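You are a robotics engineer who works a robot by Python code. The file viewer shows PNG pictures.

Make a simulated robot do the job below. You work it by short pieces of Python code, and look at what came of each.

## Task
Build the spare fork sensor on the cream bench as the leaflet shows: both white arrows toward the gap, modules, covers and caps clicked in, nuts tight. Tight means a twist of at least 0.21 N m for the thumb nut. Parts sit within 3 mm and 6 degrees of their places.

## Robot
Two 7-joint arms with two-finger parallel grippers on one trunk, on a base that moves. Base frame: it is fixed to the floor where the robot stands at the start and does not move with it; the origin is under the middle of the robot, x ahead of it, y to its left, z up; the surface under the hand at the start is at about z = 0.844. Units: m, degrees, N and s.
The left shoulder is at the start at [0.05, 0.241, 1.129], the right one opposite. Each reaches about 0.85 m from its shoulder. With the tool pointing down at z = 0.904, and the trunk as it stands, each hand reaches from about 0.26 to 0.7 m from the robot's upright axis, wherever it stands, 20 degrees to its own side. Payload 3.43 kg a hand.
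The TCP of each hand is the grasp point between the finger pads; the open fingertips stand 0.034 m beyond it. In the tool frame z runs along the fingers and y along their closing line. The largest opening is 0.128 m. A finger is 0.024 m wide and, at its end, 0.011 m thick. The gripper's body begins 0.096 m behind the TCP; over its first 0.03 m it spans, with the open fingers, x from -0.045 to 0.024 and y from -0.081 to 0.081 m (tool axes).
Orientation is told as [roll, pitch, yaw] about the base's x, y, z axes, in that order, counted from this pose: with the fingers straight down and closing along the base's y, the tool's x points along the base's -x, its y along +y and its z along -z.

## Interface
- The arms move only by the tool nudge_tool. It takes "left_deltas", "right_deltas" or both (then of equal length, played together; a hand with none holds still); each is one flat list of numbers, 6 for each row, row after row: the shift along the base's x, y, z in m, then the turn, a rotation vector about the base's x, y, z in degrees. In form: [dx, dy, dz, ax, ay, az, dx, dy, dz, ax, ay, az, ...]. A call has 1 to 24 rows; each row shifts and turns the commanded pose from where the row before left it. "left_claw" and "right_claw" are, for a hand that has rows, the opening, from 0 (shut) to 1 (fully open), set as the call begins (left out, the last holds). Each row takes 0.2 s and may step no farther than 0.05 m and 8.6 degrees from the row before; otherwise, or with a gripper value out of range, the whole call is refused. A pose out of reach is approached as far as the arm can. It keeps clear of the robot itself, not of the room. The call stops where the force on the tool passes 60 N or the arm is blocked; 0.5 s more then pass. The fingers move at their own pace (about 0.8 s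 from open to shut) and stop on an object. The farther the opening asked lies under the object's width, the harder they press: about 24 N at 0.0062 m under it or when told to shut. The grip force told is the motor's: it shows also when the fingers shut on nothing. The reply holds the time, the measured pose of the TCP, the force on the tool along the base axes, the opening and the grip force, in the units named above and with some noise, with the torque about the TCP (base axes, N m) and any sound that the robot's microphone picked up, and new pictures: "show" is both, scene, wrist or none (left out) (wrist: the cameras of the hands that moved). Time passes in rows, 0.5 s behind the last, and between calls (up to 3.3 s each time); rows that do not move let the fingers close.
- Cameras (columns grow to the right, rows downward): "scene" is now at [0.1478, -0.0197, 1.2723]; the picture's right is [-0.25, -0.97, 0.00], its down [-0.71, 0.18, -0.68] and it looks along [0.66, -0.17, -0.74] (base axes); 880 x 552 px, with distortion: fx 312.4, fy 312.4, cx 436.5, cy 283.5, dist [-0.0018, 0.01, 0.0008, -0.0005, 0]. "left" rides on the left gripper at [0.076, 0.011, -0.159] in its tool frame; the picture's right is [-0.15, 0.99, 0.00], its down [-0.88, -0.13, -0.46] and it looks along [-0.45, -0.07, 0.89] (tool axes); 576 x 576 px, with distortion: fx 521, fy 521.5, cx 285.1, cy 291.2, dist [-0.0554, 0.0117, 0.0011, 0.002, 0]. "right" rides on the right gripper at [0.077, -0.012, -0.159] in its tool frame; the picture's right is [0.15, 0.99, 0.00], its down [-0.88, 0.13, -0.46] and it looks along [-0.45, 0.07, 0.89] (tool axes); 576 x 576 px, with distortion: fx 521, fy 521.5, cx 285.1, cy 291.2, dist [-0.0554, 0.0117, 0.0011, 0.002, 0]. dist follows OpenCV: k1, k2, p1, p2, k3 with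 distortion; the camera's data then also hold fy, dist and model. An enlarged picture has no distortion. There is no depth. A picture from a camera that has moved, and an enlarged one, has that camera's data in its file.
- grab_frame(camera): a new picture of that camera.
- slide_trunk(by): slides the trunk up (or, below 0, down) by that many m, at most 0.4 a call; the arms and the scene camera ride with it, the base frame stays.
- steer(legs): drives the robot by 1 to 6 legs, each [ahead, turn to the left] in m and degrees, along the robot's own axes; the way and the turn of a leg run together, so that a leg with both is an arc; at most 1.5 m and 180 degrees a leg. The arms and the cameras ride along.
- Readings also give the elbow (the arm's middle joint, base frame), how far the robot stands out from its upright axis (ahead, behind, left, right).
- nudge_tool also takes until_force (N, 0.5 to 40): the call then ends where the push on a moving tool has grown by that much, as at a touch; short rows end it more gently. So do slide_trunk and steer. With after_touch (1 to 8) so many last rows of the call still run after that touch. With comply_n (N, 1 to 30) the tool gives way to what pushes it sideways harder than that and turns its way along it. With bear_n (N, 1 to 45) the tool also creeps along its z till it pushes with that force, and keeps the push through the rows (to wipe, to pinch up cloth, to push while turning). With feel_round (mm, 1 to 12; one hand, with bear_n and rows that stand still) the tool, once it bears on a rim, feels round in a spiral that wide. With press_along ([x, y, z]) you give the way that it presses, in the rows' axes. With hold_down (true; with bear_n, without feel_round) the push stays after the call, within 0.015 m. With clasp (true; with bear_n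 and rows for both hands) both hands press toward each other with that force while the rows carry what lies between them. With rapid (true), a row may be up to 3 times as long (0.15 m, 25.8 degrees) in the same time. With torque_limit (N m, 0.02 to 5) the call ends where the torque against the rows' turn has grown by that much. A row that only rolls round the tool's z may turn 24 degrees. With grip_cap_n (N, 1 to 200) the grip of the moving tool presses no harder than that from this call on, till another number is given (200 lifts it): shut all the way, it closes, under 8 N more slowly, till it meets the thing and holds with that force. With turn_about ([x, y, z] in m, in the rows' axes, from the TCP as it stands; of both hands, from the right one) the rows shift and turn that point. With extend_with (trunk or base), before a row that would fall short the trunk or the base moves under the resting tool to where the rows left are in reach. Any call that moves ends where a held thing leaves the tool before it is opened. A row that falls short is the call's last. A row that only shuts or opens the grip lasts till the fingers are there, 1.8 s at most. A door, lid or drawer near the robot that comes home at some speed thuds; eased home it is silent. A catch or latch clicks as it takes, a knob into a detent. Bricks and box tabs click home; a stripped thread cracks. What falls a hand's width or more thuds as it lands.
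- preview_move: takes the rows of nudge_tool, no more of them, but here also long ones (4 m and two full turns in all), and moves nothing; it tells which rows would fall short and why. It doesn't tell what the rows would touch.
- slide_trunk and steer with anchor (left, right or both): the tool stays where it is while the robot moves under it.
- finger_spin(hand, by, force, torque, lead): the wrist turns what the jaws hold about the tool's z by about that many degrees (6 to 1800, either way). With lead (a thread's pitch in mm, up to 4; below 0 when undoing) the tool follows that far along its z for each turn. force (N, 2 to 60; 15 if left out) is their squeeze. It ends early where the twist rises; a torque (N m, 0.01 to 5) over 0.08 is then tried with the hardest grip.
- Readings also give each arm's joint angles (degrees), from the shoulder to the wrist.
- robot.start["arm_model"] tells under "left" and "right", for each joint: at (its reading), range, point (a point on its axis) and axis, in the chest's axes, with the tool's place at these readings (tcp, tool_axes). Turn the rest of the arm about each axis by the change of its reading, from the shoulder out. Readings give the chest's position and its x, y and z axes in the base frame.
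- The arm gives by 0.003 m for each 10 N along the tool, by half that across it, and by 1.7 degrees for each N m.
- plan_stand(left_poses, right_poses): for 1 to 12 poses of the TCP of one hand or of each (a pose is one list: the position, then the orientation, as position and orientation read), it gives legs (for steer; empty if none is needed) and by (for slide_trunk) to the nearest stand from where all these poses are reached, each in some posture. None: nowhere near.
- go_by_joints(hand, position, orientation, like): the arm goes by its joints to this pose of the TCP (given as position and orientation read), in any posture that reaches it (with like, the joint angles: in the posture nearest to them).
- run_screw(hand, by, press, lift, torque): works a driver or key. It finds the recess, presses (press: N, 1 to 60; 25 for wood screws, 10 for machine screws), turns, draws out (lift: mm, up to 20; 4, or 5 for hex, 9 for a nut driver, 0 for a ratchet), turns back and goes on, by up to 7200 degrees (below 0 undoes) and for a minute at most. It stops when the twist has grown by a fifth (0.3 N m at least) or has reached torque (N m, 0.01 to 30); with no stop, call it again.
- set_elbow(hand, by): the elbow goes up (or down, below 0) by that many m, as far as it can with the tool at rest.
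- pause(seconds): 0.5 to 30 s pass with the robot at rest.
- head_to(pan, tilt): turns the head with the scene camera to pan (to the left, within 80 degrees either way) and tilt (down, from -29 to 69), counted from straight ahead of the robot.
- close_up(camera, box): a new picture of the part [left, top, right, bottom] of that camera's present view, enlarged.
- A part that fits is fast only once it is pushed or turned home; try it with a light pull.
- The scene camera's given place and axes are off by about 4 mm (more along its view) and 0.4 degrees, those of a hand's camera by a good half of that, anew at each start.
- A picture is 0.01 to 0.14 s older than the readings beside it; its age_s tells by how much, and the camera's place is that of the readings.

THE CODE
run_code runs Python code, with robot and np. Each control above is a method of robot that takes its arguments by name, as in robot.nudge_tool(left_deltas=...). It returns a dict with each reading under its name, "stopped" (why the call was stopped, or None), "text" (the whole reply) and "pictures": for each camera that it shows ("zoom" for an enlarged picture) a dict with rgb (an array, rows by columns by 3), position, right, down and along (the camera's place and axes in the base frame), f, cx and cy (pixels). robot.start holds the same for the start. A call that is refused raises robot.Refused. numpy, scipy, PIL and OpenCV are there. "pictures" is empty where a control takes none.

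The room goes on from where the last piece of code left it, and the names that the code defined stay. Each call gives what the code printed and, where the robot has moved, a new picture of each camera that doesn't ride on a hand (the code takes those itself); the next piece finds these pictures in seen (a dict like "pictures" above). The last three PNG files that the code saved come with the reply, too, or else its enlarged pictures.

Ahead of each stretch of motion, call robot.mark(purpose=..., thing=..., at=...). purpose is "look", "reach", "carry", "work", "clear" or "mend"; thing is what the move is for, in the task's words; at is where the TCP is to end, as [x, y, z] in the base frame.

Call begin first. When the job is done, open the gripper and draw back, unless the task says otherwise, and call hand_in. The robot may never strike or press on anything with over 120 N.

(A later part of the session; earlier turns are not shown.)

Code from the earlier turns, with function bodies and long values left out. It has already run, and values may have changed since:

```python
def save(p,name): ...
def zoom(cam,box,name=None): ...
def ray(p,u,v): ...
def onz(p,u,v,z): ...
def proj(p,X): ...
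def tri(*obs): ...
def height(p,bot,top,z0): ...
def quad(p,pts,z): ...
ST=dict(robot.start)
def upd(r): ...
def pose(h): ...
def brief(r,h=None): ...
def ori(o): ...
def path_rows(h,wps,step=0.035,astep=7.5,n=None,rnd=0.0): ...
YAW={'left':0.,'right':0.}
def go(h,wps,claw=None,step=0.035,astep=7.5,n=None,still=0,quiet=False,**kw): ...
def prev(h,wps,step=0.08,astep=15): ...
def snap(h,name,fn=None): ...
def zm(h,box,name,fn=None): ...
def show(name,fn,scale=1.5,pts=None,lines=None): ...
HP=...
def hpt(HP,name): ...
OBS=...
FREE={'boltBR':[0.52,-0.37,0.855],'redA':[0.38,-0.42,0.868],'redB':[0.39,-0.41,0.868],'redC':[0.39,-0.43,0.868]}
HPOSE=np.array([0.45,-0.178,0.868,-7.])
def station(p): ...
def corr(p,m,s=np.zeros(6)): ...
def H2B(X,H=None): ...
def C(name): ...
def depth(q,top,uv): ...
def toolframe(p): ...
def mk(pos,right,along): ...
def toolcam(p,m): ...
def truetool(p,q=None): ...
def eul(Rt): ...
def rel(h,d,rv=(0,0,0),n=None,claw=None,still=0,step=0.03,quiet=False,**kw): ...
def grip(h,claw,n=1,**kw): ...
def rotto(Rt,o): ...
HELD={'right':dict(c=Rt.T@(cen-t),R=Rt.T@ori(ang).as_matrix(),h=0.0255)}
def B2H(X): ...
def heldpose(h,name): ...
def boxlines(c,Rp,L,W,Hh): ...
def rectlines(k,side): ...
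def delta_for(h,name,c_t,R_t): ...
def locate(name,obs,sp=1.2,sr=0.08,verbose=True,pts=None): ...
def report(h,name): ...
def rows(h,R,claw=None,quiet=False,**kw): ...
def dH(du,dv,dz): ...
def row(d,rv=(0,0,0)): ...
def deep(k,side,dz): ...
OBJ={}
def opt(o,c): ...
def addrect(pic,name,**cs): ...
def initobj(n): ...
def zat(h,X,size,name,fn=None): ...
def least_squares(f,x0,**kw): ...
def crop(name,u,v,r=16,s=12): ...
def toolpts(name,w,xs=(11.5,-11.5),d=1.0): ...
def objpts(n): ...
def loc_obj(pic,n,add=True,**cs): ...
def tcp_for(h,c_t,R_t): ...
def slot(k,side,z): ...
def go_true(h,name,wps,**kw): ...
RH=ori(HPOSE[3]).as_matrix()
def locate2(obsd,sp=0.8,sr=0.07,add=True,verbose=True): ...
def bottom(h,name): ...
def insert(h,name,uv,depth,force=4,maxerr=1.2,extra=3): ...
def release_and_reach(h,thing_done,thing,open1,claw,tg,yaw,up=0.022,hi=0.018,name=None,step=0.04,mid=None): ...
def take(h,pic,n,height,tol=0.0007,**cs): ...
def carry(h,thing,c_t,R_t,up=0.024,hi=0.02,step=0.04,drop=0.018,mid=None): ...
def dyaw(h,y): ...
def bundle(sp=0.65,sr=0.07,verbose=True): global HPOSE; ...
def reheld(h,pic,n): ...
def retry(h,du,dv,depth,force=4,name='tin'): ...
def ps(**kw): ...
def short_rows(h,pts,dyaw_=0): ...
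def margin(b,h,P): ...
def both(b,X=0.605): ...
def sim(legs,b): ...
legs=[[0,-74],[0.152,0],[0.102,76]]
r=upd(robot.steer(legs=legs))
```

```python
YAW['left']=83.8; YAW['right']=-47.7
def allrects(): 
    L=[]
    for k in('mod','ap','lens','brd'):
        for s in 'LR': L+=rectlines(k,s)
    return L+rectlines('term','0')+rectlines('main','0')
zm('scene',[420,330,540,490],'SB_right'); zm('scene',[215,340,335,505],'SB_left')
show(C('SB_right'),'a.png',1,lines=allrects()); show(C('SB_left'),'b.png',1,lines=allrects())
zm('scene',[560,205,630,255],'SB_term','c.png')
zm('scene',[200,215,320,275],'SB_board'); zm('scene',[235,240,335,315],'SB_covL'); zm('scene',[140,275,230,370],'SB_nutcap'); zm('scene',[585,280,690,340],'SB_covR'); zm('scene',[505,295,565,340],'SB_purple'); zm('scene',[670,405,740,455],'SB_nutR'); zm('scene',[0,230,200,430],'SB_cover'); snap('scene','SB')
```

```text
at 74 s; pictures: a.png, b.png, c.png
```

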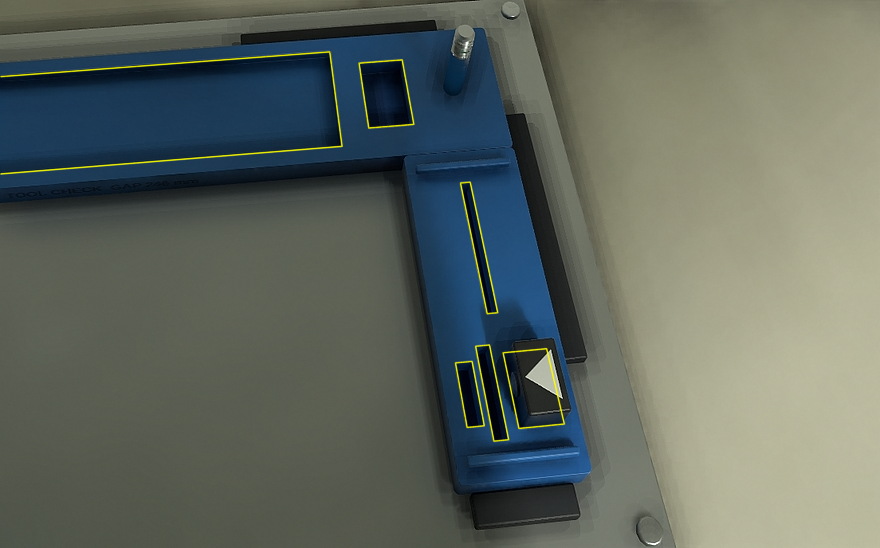

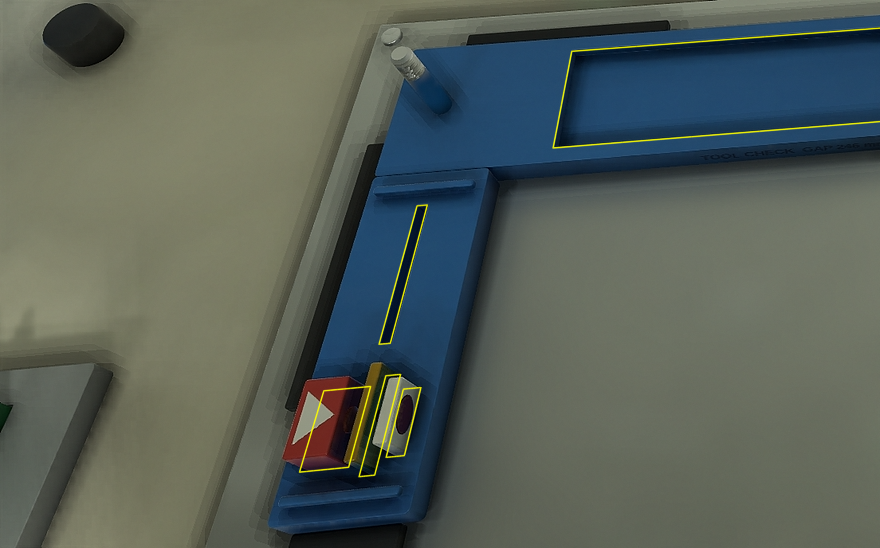

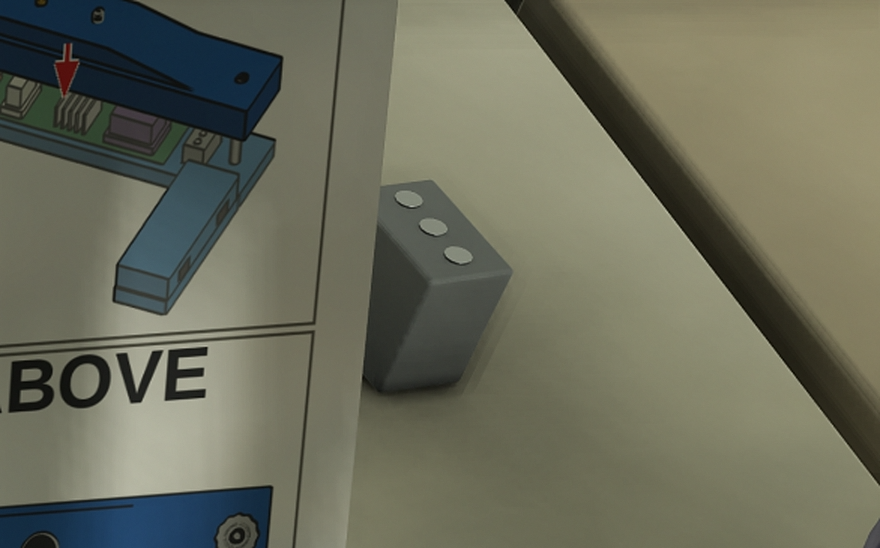

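```python
o=OBJ['lens2']; tg=o[:3]/1000+[0,0,0.034-0.009]
robot.mark(purpose='reach',thing='second lens',at=list(tg))
snap('left','_tmp')
go_true('left','_tmp',[(tg+[-0.002,-0.02,0.045],83.3),(tg+[0,0,0.022],83.3),(tg,83.3)],claw=0.27,step=0.035,still=1)
zm('left',[215,160,355,300],'L12_z','a.png')
```

```text
left p [0.4281, 0.2792, 0.8931] o [0.3, -0.1, 83.3] F [1.3, -0.4, -0.1] T [0.02, -0.02, -0.01] w 0.0349 g 0.1 q [104.5, 96.4, -104.1, 115.8, -91.3, 91.2, -79.5]
t 76.3 stopped: None ["left joints allow a turn about the tool's z of: [90.0, -250.0]"]
at 76 s; pictures: scene, a.png
```

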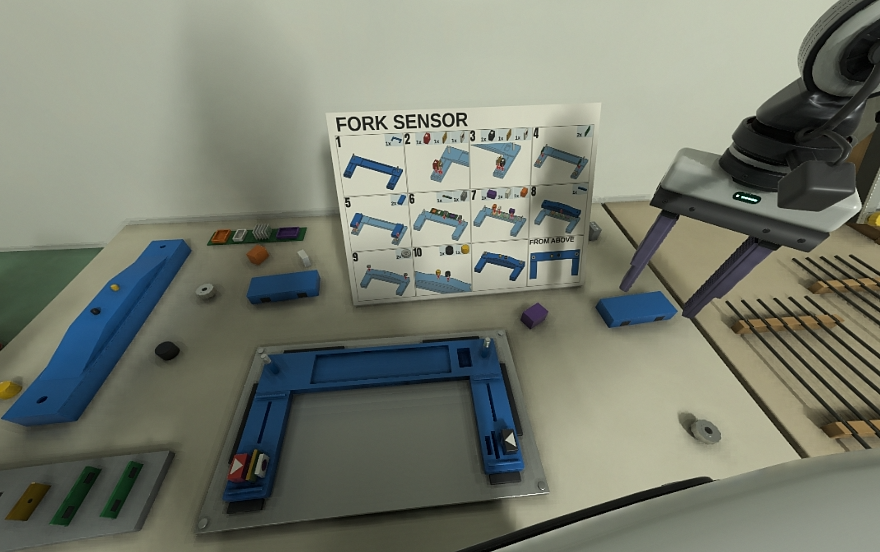

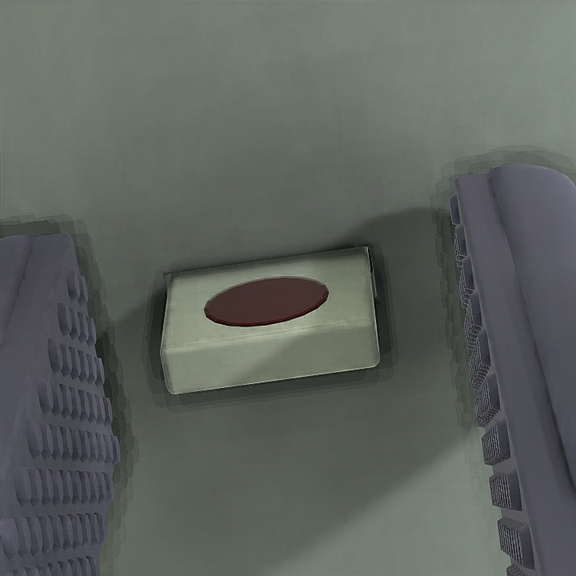

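```python
take('left','L12_z','lens2',0.026,br=(160,347),fr=(375,318),fl=(380,366),bl=(167,395))
tg,e=tcp_for('left',slot('lens','R',0.026+0.007),RH); print(tg,e)
s,t=short_rows('left',[(0.43,0.278,0.94),(0.40,0,0.945),tg+[0,0,0.025],tg,tg-[0,0,0.02],tg+[0,-0.012,-0.02]]); print(t)
if not s:
    carry('left','second lens',slot('lens','R',0.026+0.007),RH,hi=0.028,step=0.045)
    zm('left',[205,150,365,310],'L13_z','a.png'); zm('left',[0,130,200,330],'L13_b','b.png'); snap('left','L13','c.png')
```

```text
L12_z station [-0.57  0.62  0.08  0.02  0.02  0.03] res px [-0.9  2.  -0.4  1.   0.8 -1.6  0.6 -1.1]
tool [0.4289 0.2787 0.893 ] [ 0.19  0.05 83.45] obj in tool [ 0.36 -0.85 23.97]
centred
left p [0.4298, 0.2798, 0.8929] o [0.2, -0.1, 83.3] F [-0.2, 0.5, 0.1] T [-0.04, -0.01, -0.02] w 0.019 g 23.7 q [104.6, 96.3, -104.1, 115.8, -91.3, 91.1, -79.3]
t 77.5 stopped: None ["left joints allow a turn about the tool's z of: [90.0, -250.0]"]
[ 0.3648 -0.3062  0.9187] [ 0.1897  0.0455 83.2737]
every row is in reach
left p [0.3639, -0.3055, 0.9182] o [0.2, -0.1, 83.3] F [0.9, 0.6, 0.0] T [0.02, -0.01, -0.04] w 0.019 g 24.0 q [108.8, -11.2, -97.2, 105.7, -74.6, 75.0, 14.7]
t 81.6 stopped: None ["left joints allow a turn about the tool's z of: [30.0, -120.0]"]
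at 82 s; pictures: scene, a.png, b.png, c.png
```

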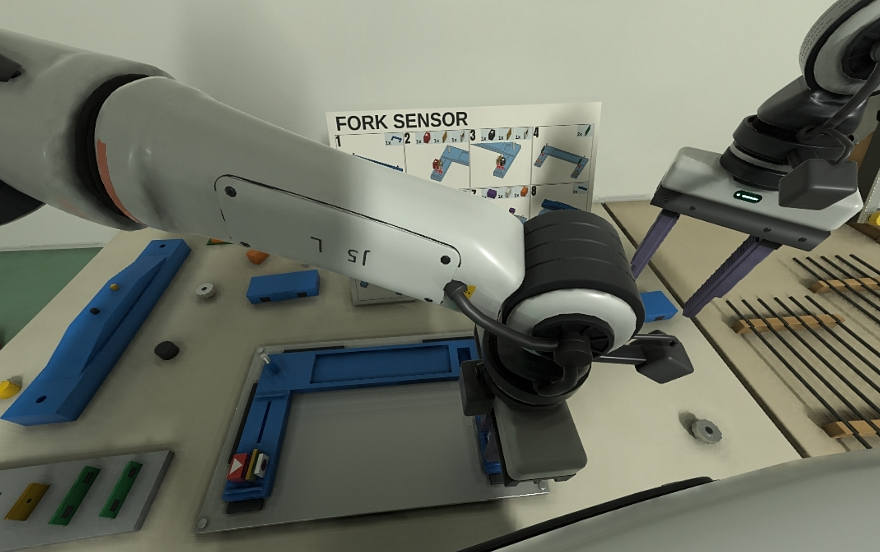

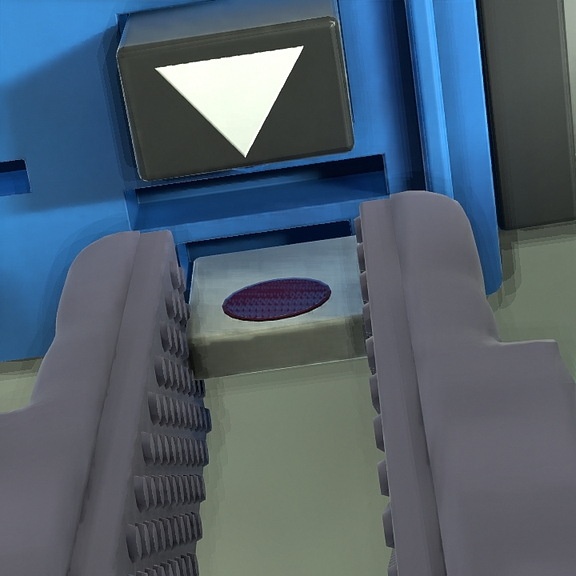

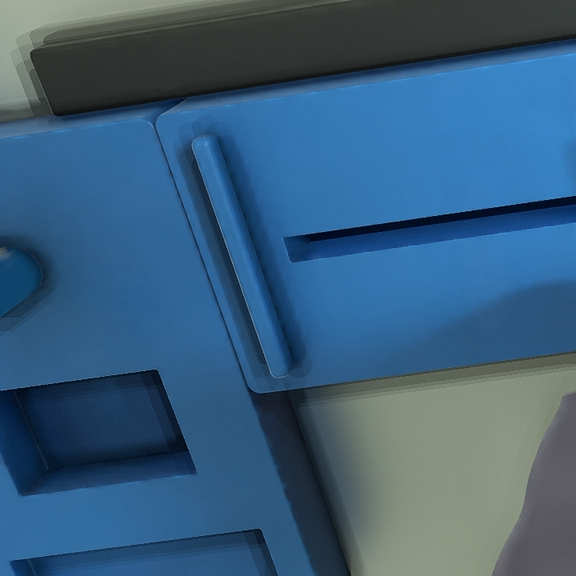

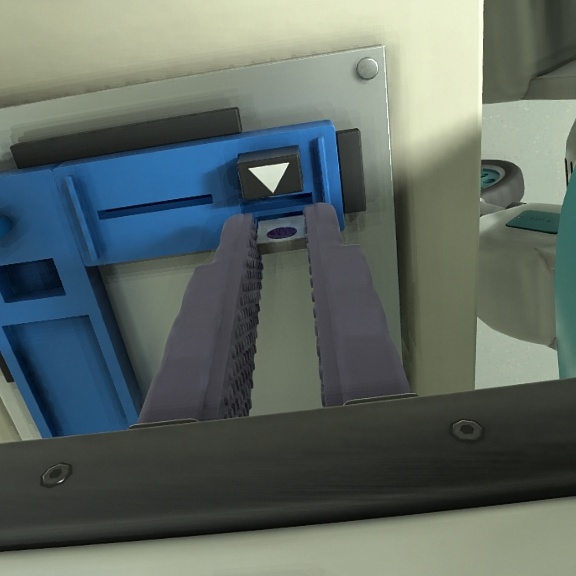

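```python
locate2({'L13_z':{'b2A':(246,158),'b2B':(154,68),'b2C':(304,45),'ap.R.bo':(122,190),'ap.R.bi':(129,231),'ap.R.fo':(383,153),'lens.R.bo':(175,244),'brd.R.fo':(24,159),'brd.R.fi':(30,192)},
 'L13_b':{'brd.R.bo':(283,237),'brd.R.bi':(291,263),'term.0.fr':(158,369),'term.0.fl':(196,473),'term.0.bl':(18,495),'main.0.fr':(260,529),'main.0.br':(9,561)}})
bundle(); reheld('left','L12_z','lens2'); report('left','L13_z'); print(HP['lens'])
c,Rp,t,Rt=heldpose('left','L13_z')
show(C('L13_z'),'b.png',1.5,lines=boxlines(c,Rp,0.020,0.005,0.026)+rectlines('lens','R'))
```

```text
station [-1.2  -0.44  0.56  0.   -0.    0.1 ] res px [-1.1 -1.  -0.3 -0.9  1.7  1.1  0.9  0.4  1.7  0.1 -1.3  1.  -0.2 -0.3 -0.5  0.   0.4 -0.9 -0.3  0.6 -0.4 -1.2 -2.2  0.3 -0.4 -0.5  1.2  0.8  0.3
  0.2  0.6  0.6]
{'R0_0': 1.01, 'L2_z': 1.08, 'L1_z': 1.14, 'L2_y': 2.68, 'L10_b': 1.27}
H [ 0.442  -0.1827  0.8618 -6.7977]
{'left': array([ 0.891 ,  0.3645,  0.5335, -0.3337,  0.0709, -0.0106]), 'right': array([ 2.371 , -0.6993,  4.2954,  0.1896, -0.0118,  0.1684]), 'scene': array([ 3.4424,  2.5161,  0.0324, -0.3641,  0.1977, -0.2024])}
lens1 [434.9  321.71 869.01  -6.77  20.     4.75]
lens2 [429.7  278.12 869.01  -6.72  20.03   4.64]
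ap1 [424.47 234.47 868.99  -6.38  30.     3.79]
ap2 [419.43 190.75 869.    -6.85  29.99   3.6 ]
brd1 [414.2  146.91 868.81  -7.08  50.     2.92]
brd2 [408.84 103.03 868.39  -7.05  50.     2.94]
blk [ 349.45 -534.82  865.04   60.48   23.93   14.91]
held [ 0.3447  0.     24.0173]
tool [ 0.3627 -0.3068  0.9174] [ 0.08 -0.03 83.44] | bottom in H [ -64.01 -132.93    5.61] rot in H [ 0.08 -0.11  0.09]
[-62.0096 132.1204  21.058    6.0448]
at 82 s; pictures: b.png
```

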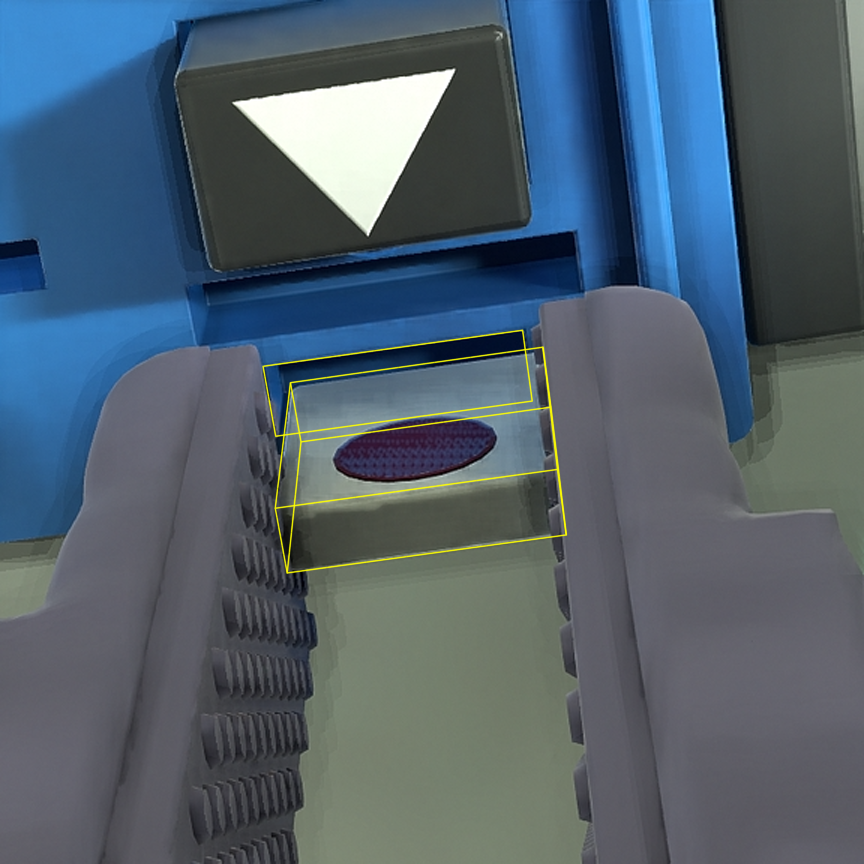

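```python
def approach(h,name,uv,z=2.2,gain=0.8,n=2,dyaw_=0):
    b=bottom(h,name); d=dH((uv[0]-b[0])*gain,(uv[1]-b[1])*gain,z-b[2]); print('cmd',(d*1000).round(2))
    rel(h,d,[0,0,dyaw_],n=n,still=1)
HELD['left']['c'][1]=0.00012
approach('left','L13_z',(-62,-HP['lens'][1]))
zm('left',[205,150,365,310],'L14_z','a.png')
```

```text
cmd [ 1.77  0.44 -3.41]
left p [0.3666, -0.3055, 0.9133] o [0.2, -0.1, 83.3] F [0.6, -0.2, 0.3] T [-0.02, -0.01, 0.03] w 0.019 g 23.9 q [108.5, -11.1, -97.6, 105.6, -74.9, 74.8, 14.5]
t 82.3 stopped: None ["left joints allow a turn about the tool's z of: [40.0, -130.0]"]
at 82 s; pictures: scene, a.png
```

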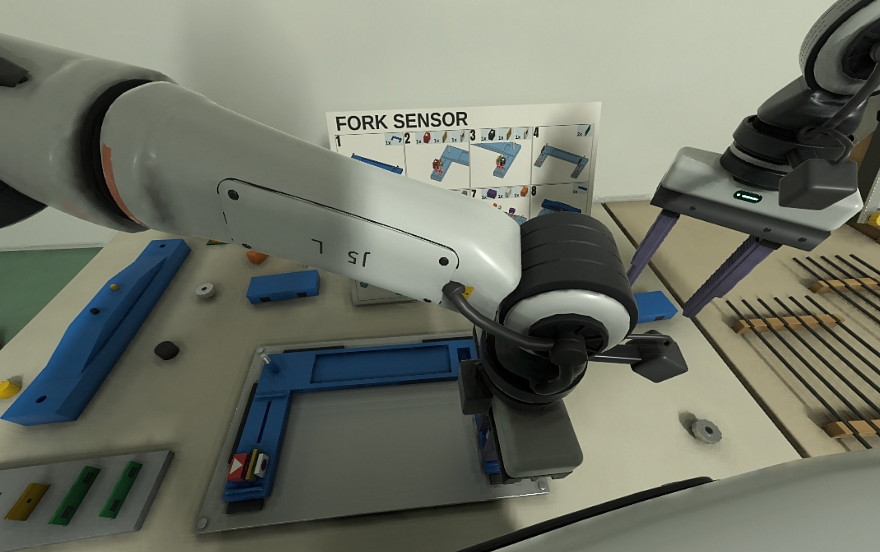

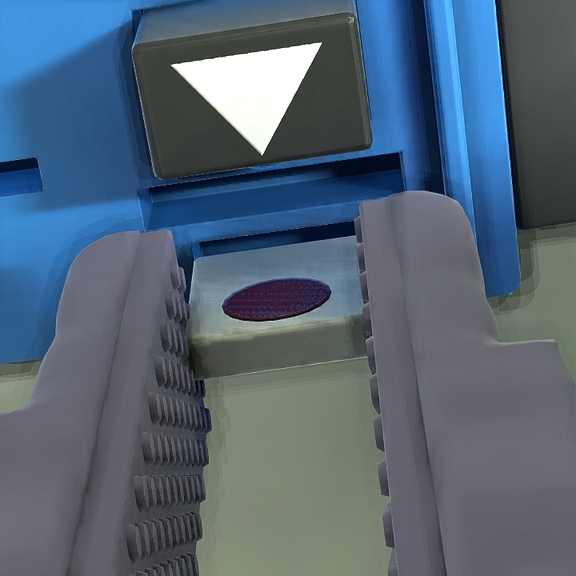

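```python
locate2({'L14_z':{'b2A':(262,156),'b2B':(170,65),'b2C':(322,42),'ap.R.bo':(137,189),'ap.R.bi':(144,230),'ap.R.fo':(402,151),'lens.R.bo':(190,243),'brd.R.fo':(37,157),'brd.R.fi':(43,191)}})
report('left','L14_z')
robot.mark(purpose='work',thing='second lens',at=[0.3648,-0.306,0.902])
insert('left','L14_z',(-62,-HP['lens'][1]),10)
```

```text
station [ 0.36  0.28  0.62  0.03 -0.05 -0.05] res px [ 0.9  0.1 -0.  -0.4  0.9 -0.5 -0.2  0.   0.6  0.4 -2.   0.9 -0.4  0.2 -0.7  0.2  0.3 -0.9]
tool [ 0.3648 -0.3063  0.9144] [-0.02 -0.08 83.41] | bottom in H [ -62.06 -132.1     2.61] rot in H [ 0.12 -0.2   0.06]
bottom [ -62.06 -132.1     2.61] error [ 0.06 -0.02]
left p [0.3661, -0.3047, 0.9113] o [0.2, -0.1, 83.3] F [0.1, 0.3, -0.2] T [0.03, -0.02, -0.02] w 0.019 g 23.6 q [108.1, -11.2, -98.1, 105.5, -75.3, 74.5, 14.4]
t 83.7 stopped: stopped in row 5 (left hand): the force on the tool changed by as much as was asked; the commanded pose now lies on the row's line, as far along as the tool got ["left joints allow a turn about the tool's z of: [40.0, -130.0]", "stopped in row 5 (left hand): the force on the tool changed by as much as was asked; the commanded pose now lies on the row's line, as far along as the tool got"]
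moved [ 2.38 -0.24 -2.44] bottom z now 0.17
at 84 s; pictures: scene, a.png
```

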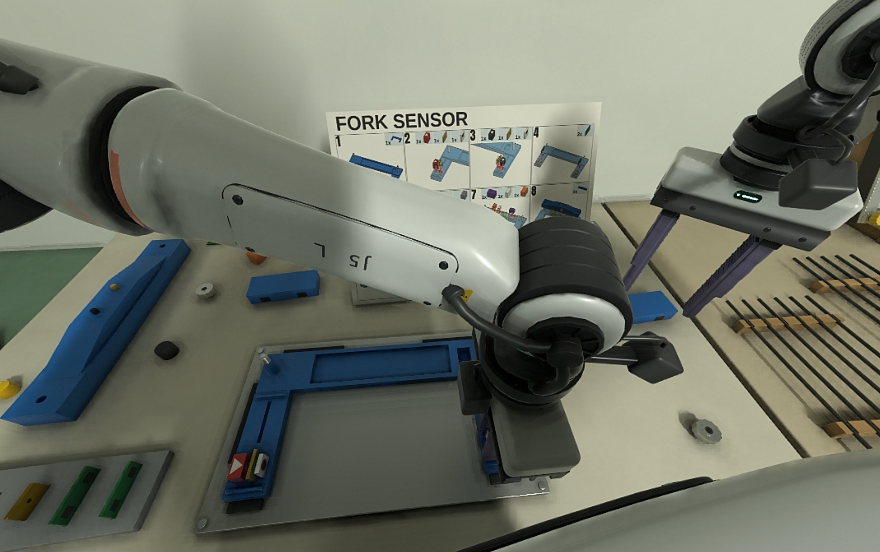

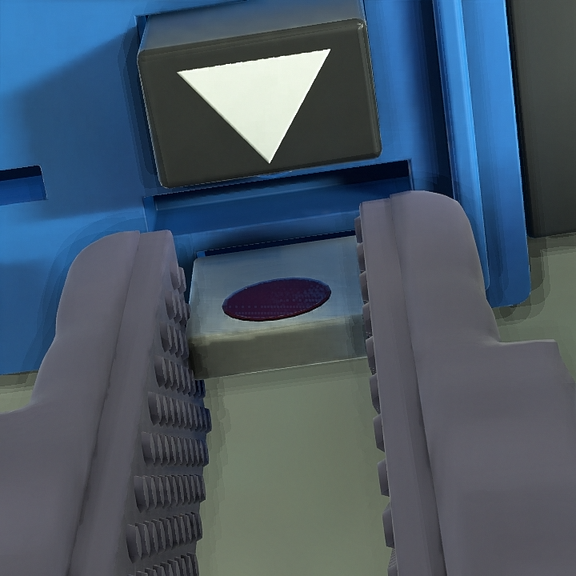

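```python
locate2({'L14_z_in':{'b2A':(269,164),'b2B':(176,72),'b2C':(331,48),'ap.R.bo':(142,197),'ap.R.bi':(149,238),'ap.R.fo':(411,159),'lens.R.bo':(195,252),'brd.R.fo':(40,165),'brd.R.fi':(46,199)}},sp=1.2)
report('left','L14_z_in'); b=bottom('left','L14_z_in')
retry('left',-62-b[0]-0.1,(-HP['lens'][1]-b[1])*0.7,10)
```

```text
station [-1.01  0.54 -0.54  0.01 -0.01 -0.01] res px [ 1.1  0.3 -0.3 -0.5  0.3 -0.1 -0.4  0.1  0.5  1.  -2.1  0.2  0.2 -0.1 -0.5 -0.1  0.6 -0.8]
tool [ 0.3656 -0.3063  0.9108] [-0.03 -0.1  83.35] | bottom in H [ -61.2  -132.     -1.02] rot in H [ 0.14 -0.22 -0.  ]
left p [0.3658, -0.3061, 0.9008] o [0.0, -0.1, 83.0] F [0.2, -0.3, 0.8] T [0.02, -0.02, 0.0] w 0.019 g 23.8 q [107.3, -11.7, -99.2, 105.8, -76.5, 73.6, 14.6]
t 86.2 stopped: stopped in row 9 (left hand): the force on the tool changed by as much as was asked; the commanded pose now lies on the row's line, as far along as the tool got ["left joints allow a turn about the tool's z of: [40.0, -130.0]", "stopped in row 9 (left hand): the force on the tool changed by as much as was asked; the commanded pose now lies on the row's line, as far along as the tool got"]
moved [ -3.01   0.25 -10.03]
at 86 s; pictures: scene, a.png
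```

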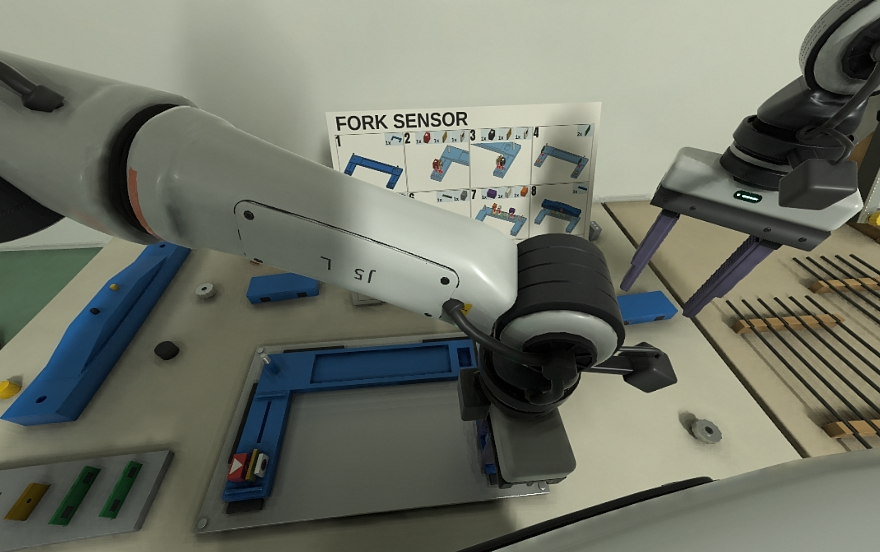

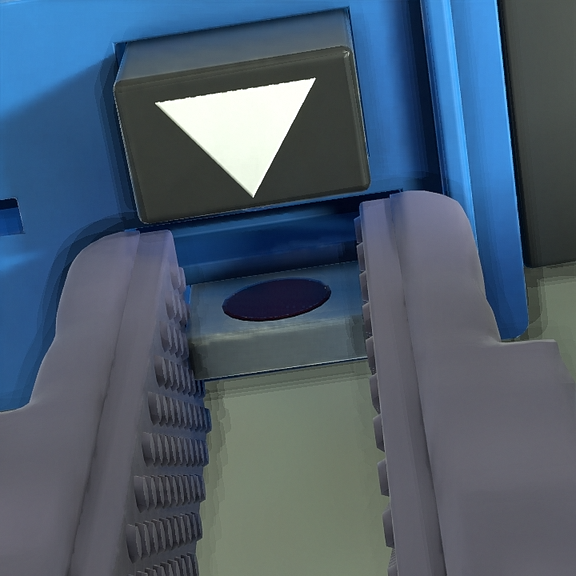

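```python
o=OBJ['ap2']; tg=o[:3]/1000+[0,0,0.034-0.009]
release_and_reach('left','second lens','second yellow plate',0.23,0.345,tg,83.2,hi=0.02,step=0.045)
zm('left',[205,160,365,320],'L15_z','a.png'); zm('scene',[465,405,535,475],'S19','b.png')
```

```text
left p [0.4204, 0.1931, 0.8915] o [0.0, 0.0, 83.3] F [0.1, -0.5, -0.3] T [0.0, -0.02, -0.01] w 0.044 g 0.0 q [104.6, 91.4, -105.3, 129.1, -90.6, 89.8, -61.3]
t 90.3 stopped: None ["left joints allow a turn about the tool's z of: [110.0, -230.0]"]
at 90 s; pictures: scene, a.png, b.png
```

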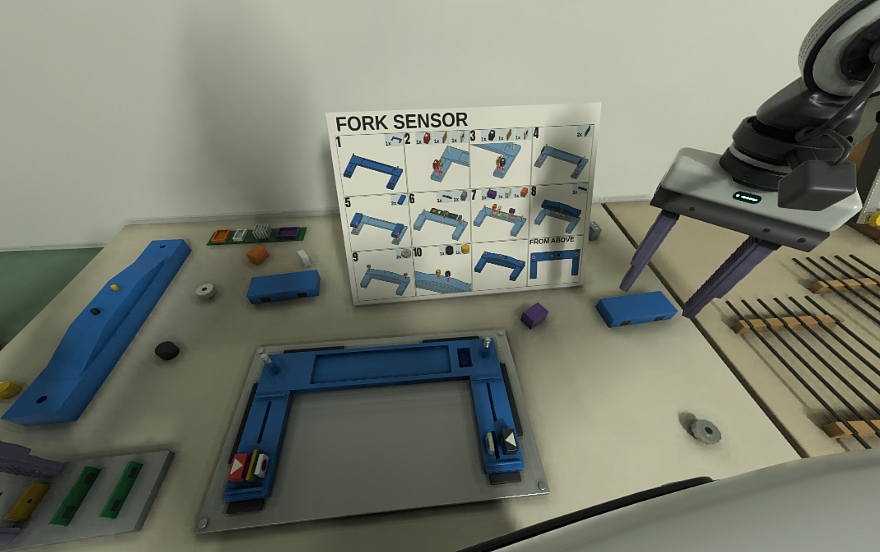

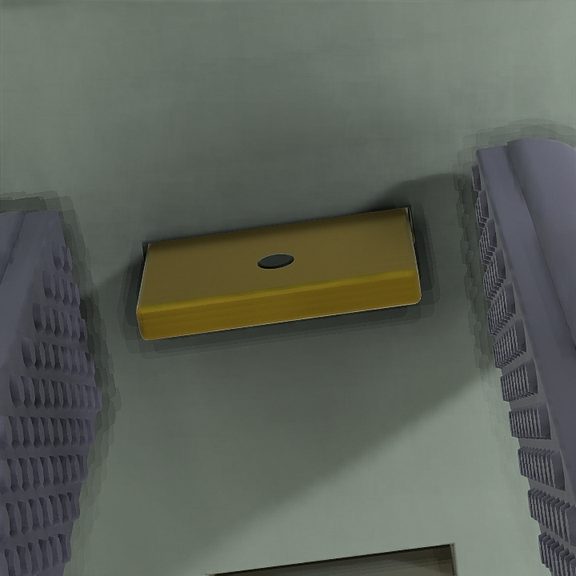

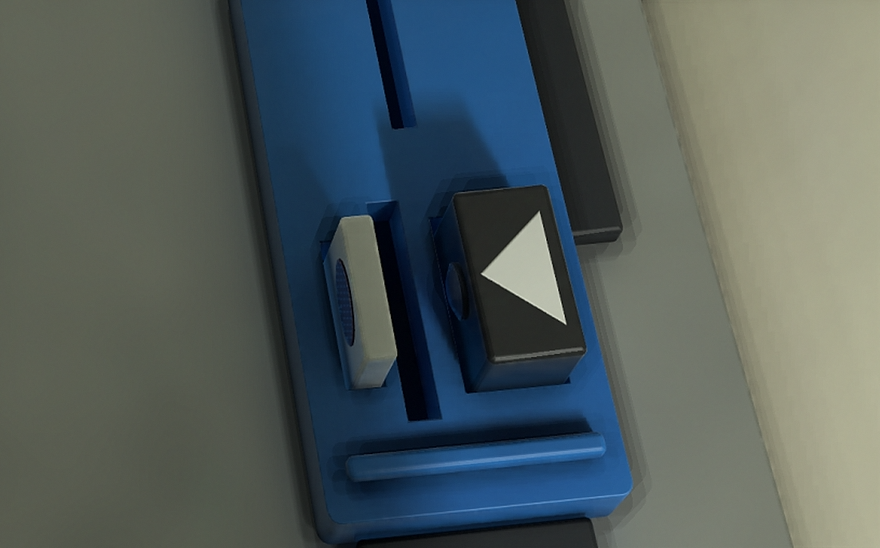

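```python
take('left','L15_z','ap2',0.025,br=(135,308),fr=(417,268),fl=(422,302),bl=(143,341))
carry('left','second yellow plate',slot('ap','R',0.025+0.021),RH,hi=0.02,step=0.045,drop=0.03)
zm('left',[205,135,365,295],'L16_z','a.png'); zm('left',[0,110,200,310],'L16_b','b.png')
```

```text
L15_z station [ 0.17 -0.29  1.03 -0.    0.   -0.05] res px [ 0.1  0.4  1.2  1.7  0.1 -0.5 -1.8 -1.4]
tool [0.4196 0.1921 0.8926] [ 0.05  0.17 83.31] obj in tool [ 1.24 -0.05 23.6 ]
left p [0.4202, 0.1929, 0.8914] o [0.0, 0.0, 83.3] F [0.1, 0.0, -0.4] T [0.06, 0.01, 0.01] w 0.029 g 24.0 q [104.6, 91.5, -105.3, 129.2, -90.7, 89.7, -61.3]
t 91.3 stopped: None ["left joints allow a turn about the tool's z of: [110.0, -230.0]"]
left p [0.3651, -0.3122, 0.935] o [0.0, 0.0, 83.3] F [0.5, 0.0, -0.6] T [0.01, -0.01, -0.05] w 0.029 g 23.9 q [111.0, -12.0, -95.5, 103.5, -71.8, 76.1, 13.1]
t 94.8 stopped: None ["left joints allow a turn about the tool's z of: [40.0, -100.0]"]
at 95 s; pictures: scene, a.png, b.png
```

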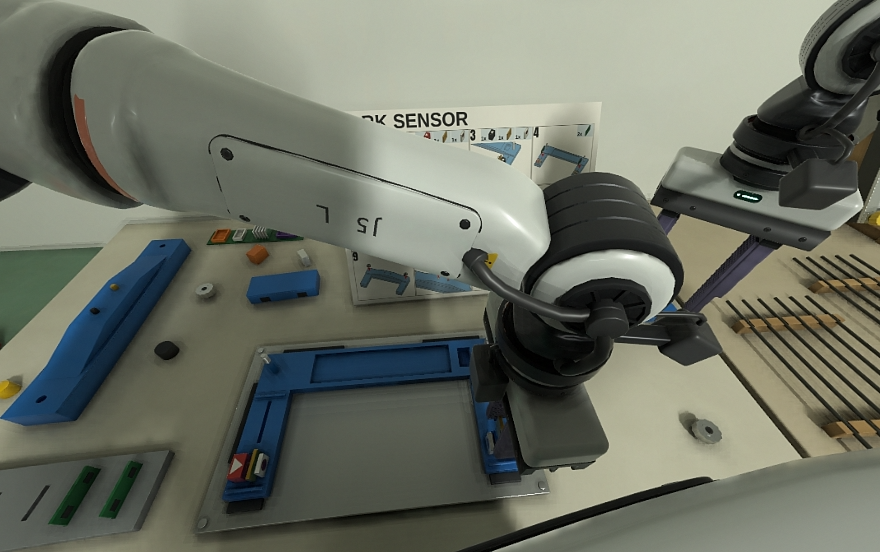

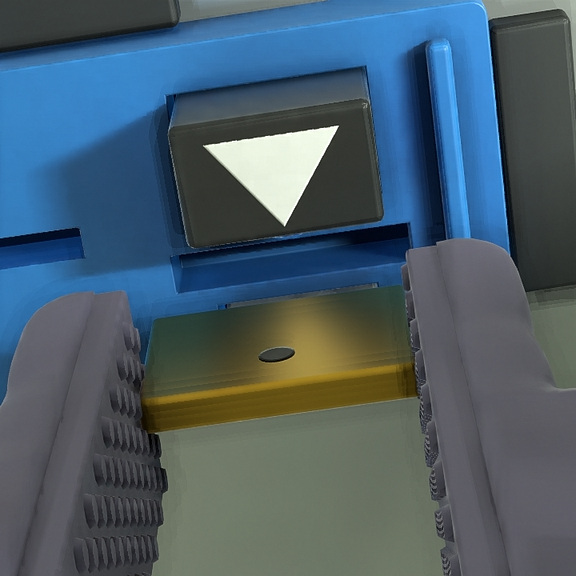

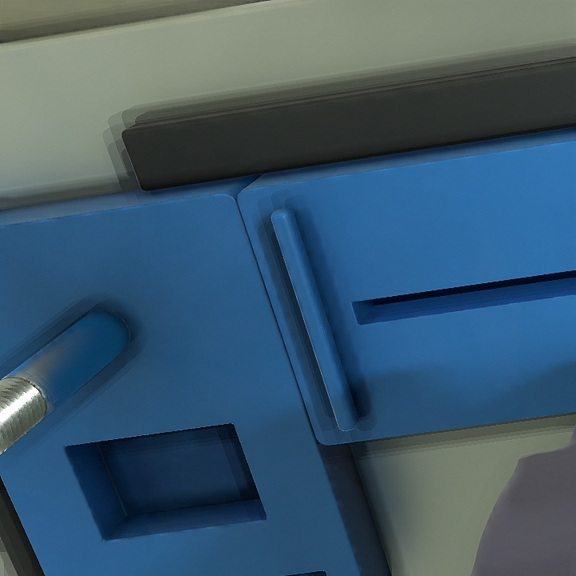

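```python
locate2({'L16_z':{'b2A':(284,227),'b2B':(202,145),'b2C':(339,125),'ap.R.bo':(170,256),'ap.R.bi':(176,293),'ap.R.fo':(408,222),'brd.R.fo':(79,227),'brd.R.fi':(84,258),'mod.R.bo':(166,96),'mod.R.fo':(366,66)},
 'L16_b':{'brd.R.bo':(351,302),'brd.R.bi':(358,325),'term.0.fr':(233,423),'term.0.fl':(266,519),'term.0.bl':(104,540),'term.0.br':(64,446)}},sp=1.0)
HELD['left']['c'][1]=0.0001
report('left','L16_z')
c,Rp,t,Rt=heldpose('left','L16_z')
show(C('L16_z'),'b.png',1.5,lines=boxlines(c,Rp,0.030,0.004,0.025)+rectlines('ap','R'))
approach('left','L16_z',(-62.3,-HP['ap'][1]),n=3)
zm('left',[205,135,365,295],'L17_z','a.png')
```

```text
station [-0.95  0.36 -0.48 -0.   -0.03 -0.07] res px [ 1.2 -0.1  0.5  0.2  0.5 -0.4 -0.6 -0.1  0.2  0.3 -0.2  0.3 -0.3  0.2  0.7 -1.1 -0.4  0.  -2.3  1.   0.7 -0.   0.5 -0.6 -0.2  0.1  1.  -0.7 -1.1
  0.1 -0.7  0.4]
tool [ 0.3649 -0.3149  0.9356] [-0.    0.1  83.38] | bottom in H [ -60.96 -141.64   25.19] rot in H [ 0.07 -0.05  0.02]
cmd [ -0.91   1.39 -22.99]
left p [0.3667, -0.3133, 0.9104] o [0.0, 0.0, 83.2] F [-0.6, 0.6, -0.7] T [-0.02, 0.01, -0.01] w 0.029 g 24.2 q [109.1, -12.6, -98.5, 104.1, -74.3, 73.6, 13.9]
t 95.8 stopped: None ["left joints allow a turn about the tool's z of: [40.0, -90.0]"]
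at 96 s; pictures: scene, b.png, a.png
```

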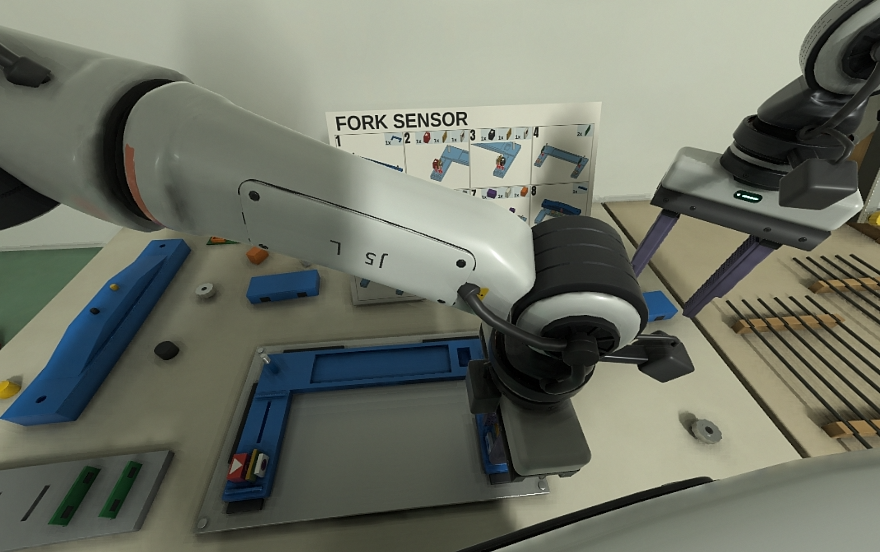

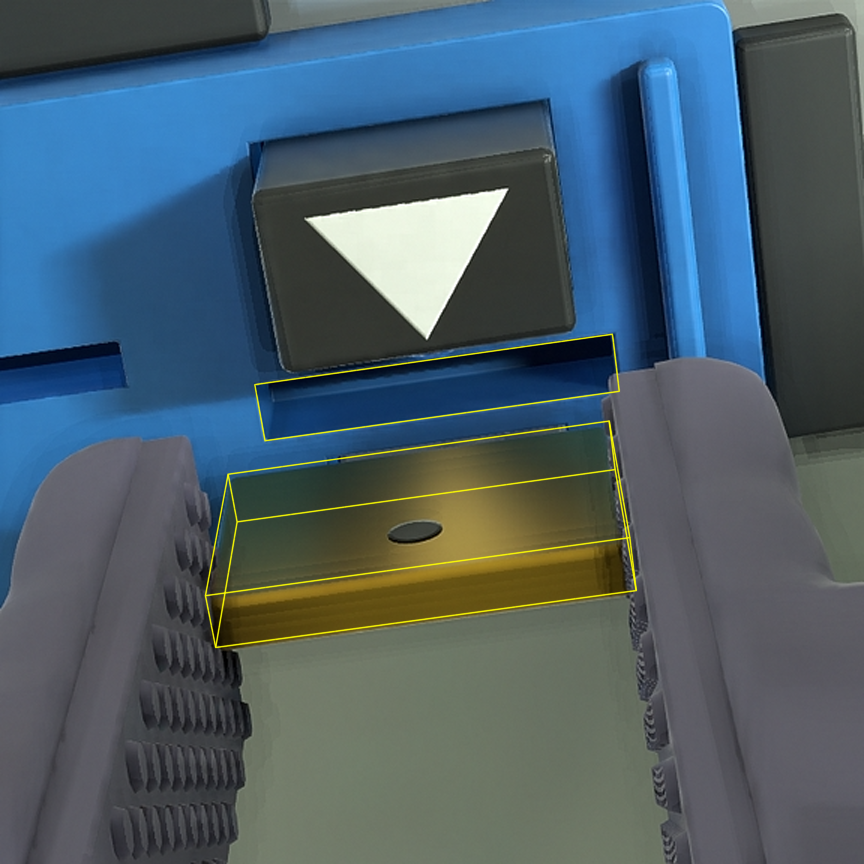

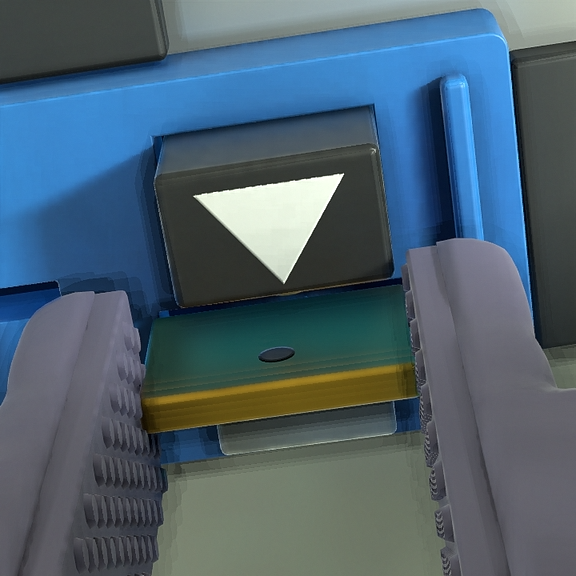

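```python
locate2({'L17_z':{'b2A':(284,284),'b2B':(193,196),'b2C':(346,173),'brd.R.fo':(59,280),'mod.R.bo':(152,137),'mod.R.fo':(373,104)}},sp=1.0)
HELD['left']['c']+=np.array([-0.00015,0.0001,0])
report('left','L17_z')
robot.mark(purpose='work',thing='second yellow plate',at=[0.364,-0.3135,0.901])
insert('left','L17_z',(-62.2,-HP['ap'][1]),9)
```

```text
station [ 0.03  0.04 -0.24  0.02 -0.03 -0.01] res px [ 1.4  0.5  0.2 -0.9 -0.3 -0.7 -1.2  0.1  1.   0.1 -1.   1.1]
tool [ 0.3652 -0.3139  0.9114] [ 0.02 -0.08 83.35] | bottom in H [ -60.87 -140.35    0.96] rot in H [ 0.25 -0.03 -0.01]
bottom [ -60.87 -140.35    0.96] error [-1.33  0.3 ]
too far off, not inserted
at 96 s; pictures: none, as the robot has not moved
```

```python
insert('left','L17_z',(-62.2,-HP['ap'][1]),9,maxerr=1.6)
```

```text
bottom [ -60.87 -140.35    0.96] error [-1.33  0.3 ]
left p [0.3632, -0.3125, 0.8991] o [0.0, 0.0, 83.3] F [-0.9, -1.2, 0.6] T [-0.01, -0.03, 0.01] w 0.029 g 23.5 q [108.3, -13.0, -99.8, 104.6, -75.5, 72.5, 14.7]
t 98.2 stopped: stopped in row 9 (left hand): the force on the tool changed by as much as was asked; the commanded pose now lies on the row's line, as far along as the tool got ["left joints allow a turn about the tool's z of: [30.0, -100.0]", "stopped in row 9 (left hand): the force on the tool changed by as much as was asked; the commanded pose now lies on the row's line, as far along as the tool got"]
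moved [ -2.23   0.31 -11.14] bottom z now -10.18
at 98 s; pictures: scene, a.png
```

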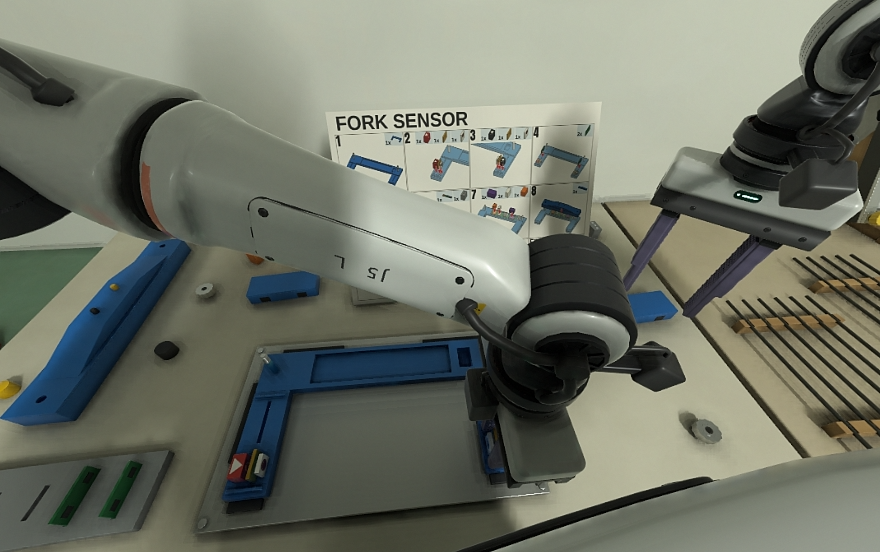

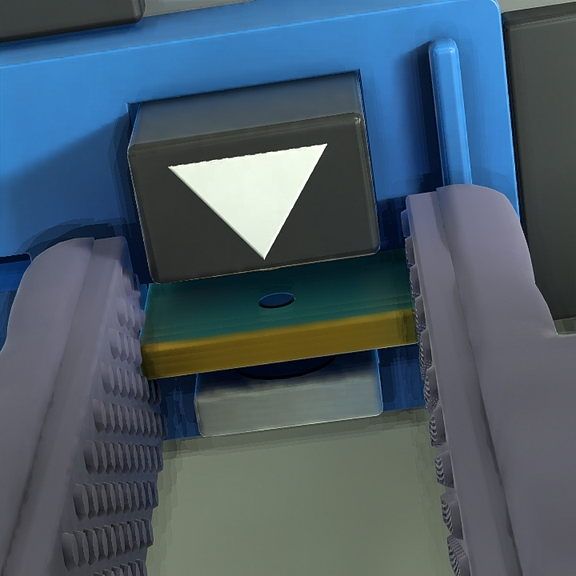

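```python
def prev2(h,wps):
    rows_,y=path_rows(h,wps,0.15,30)
    if len(rows_)>24: rows_,y=path_rows(h,wps,n=24)
    return robot.preview_move(**{h+'_deltas':[float(x) for x in rows_.ravel()]})['text']
def prevw(h,wps):
    p=pose(h)[0]; e=np.array(ST[h+'_orientation'],float); e[2]+=360*round((YAW[h]-e[2])/360); R=[]
    for q,o in wps:
        o=e.copy() if o is None else np.array([0,0,o] if np.isscalar(o) else o,float)
        k=max(1,int(np.ceil(abs(o[2]-e[2])/100)))
        for j in range(k):
            a=e+(o-e)*j/k; b=e+(o-e)*(j+1)/k
            R.append(np.r_[(np.array(q)-p)/k,(ori(b)*ori(a).inv()).as_rotvec(degrees=True)])
        p=np.array(q,float); e=o
    return robot.preview_move(**{h+'_deltas':[float(x) for x in np.ravel(R)]})['text']
b1=OBJ['brd1'][:3]/1000+[0,0,0.025]; b2=OBJ['brd2'][:3]/1000+[0,0,0.025]; sR=slot('brd','R',0.04); sL=slot('brd','L',0.04); up=np.array([0,0,0.045])
for yw in(-6.8,173.2):
    print(yw,prevw('left',[(pose('left')[0]+up,None),(b1+up,yw),(b1,yw),(b1+up,yw),(sR+up,yw),(sR,yw),(sR+up,yw),(b2+up,yw),(b2,yw),(b2+up,yw),(sL+up,yw),(sL,yw)]))
```

```text
-6.8 every row is in reach
173.2 every row is in reach
at 98 s; pictures: scene
```

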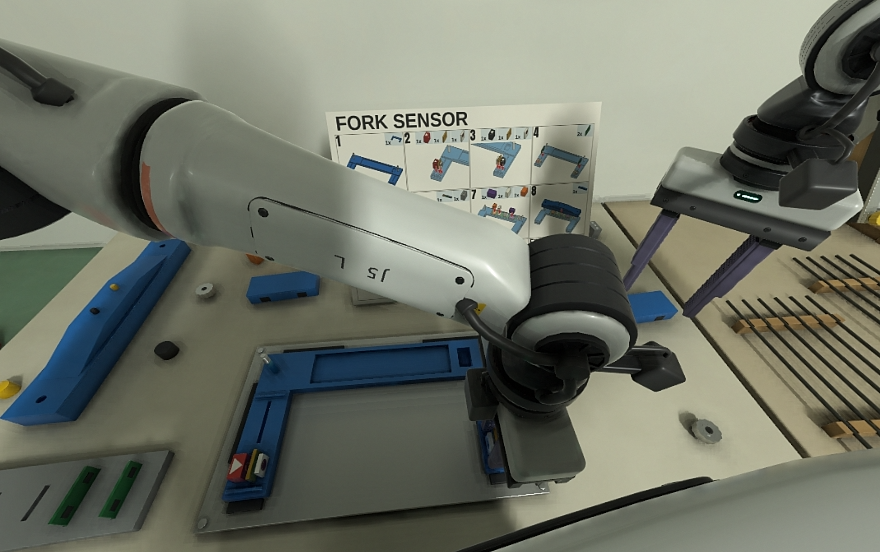

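```python
def let_go(h,thing,open1,up=0.028,side=(0,0)):
    p0=pose(h)[0]
    robot.mark(purpose='clear',thing=thing,at=[float(x) for x in p0+[side[0],side[1],up]])
    return rows(h,[np.zeros(6),row([0,0,up*0.45]),row([side[0],side[1],up*0.55])],claw=open1,quiet=True)
def reach(h,thing,claw,tg,yaw,up=0.022,zt=None,step=0.045,mid=None,astep=8):
    p0=toolframe(snap(h,'_tmp'))[0]; tg=np.array(tg)
    robot.mark(purpose='reach',thing=thing,at=[float(x) for x in tg])
    dxy=(tg-p0)*[1,1,0]; u=dxy/np.linalg.norm(dxy); zt=zt or max(p0[2]+0.01,tg[2]+up+0.02)
    y0=YAW[h]; yy=yaw if np.isscalar(yaw) else yaw[2]
    w=[(np.r_[(p0+u*0.03)[:2],zt],y0+np.clip(yy-y0,-5,5))]+(mid or [])+[(np.r_[(tg-u*0.02)[:2],zt],yaw),(tg+[0,0,up],yaw),(tg,yaw)]
    return go_true(h,'_tmp',w,claw=claw,step=step,astep=astep,still=1)
let_go('left','second yellow plate',0.3)
reach('left','green board',0.14,b1,-6.9)
zm('left',[195,140,375,320],'L18_z','a.png'); zm('scene',[465,405,535,475],'S20','b.png')
```

```text
left p [0.4145, 0.1472, 0.8935] o [0.2, -0.1, -6.8] F [0.2, -0.5, 0.5] T [-0.02, 0.03, 0.0] w 0.0179 g 0.1 q [99.3, 86.0, -99.8, 134.6, -90.1, 89.3, -140.7]
t 103.2 stopped: None ["left joints allow a turn about the tool's z of: [30.0, -310.0]"]
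at 103 s; pictures: scene, a.png, b.png
```

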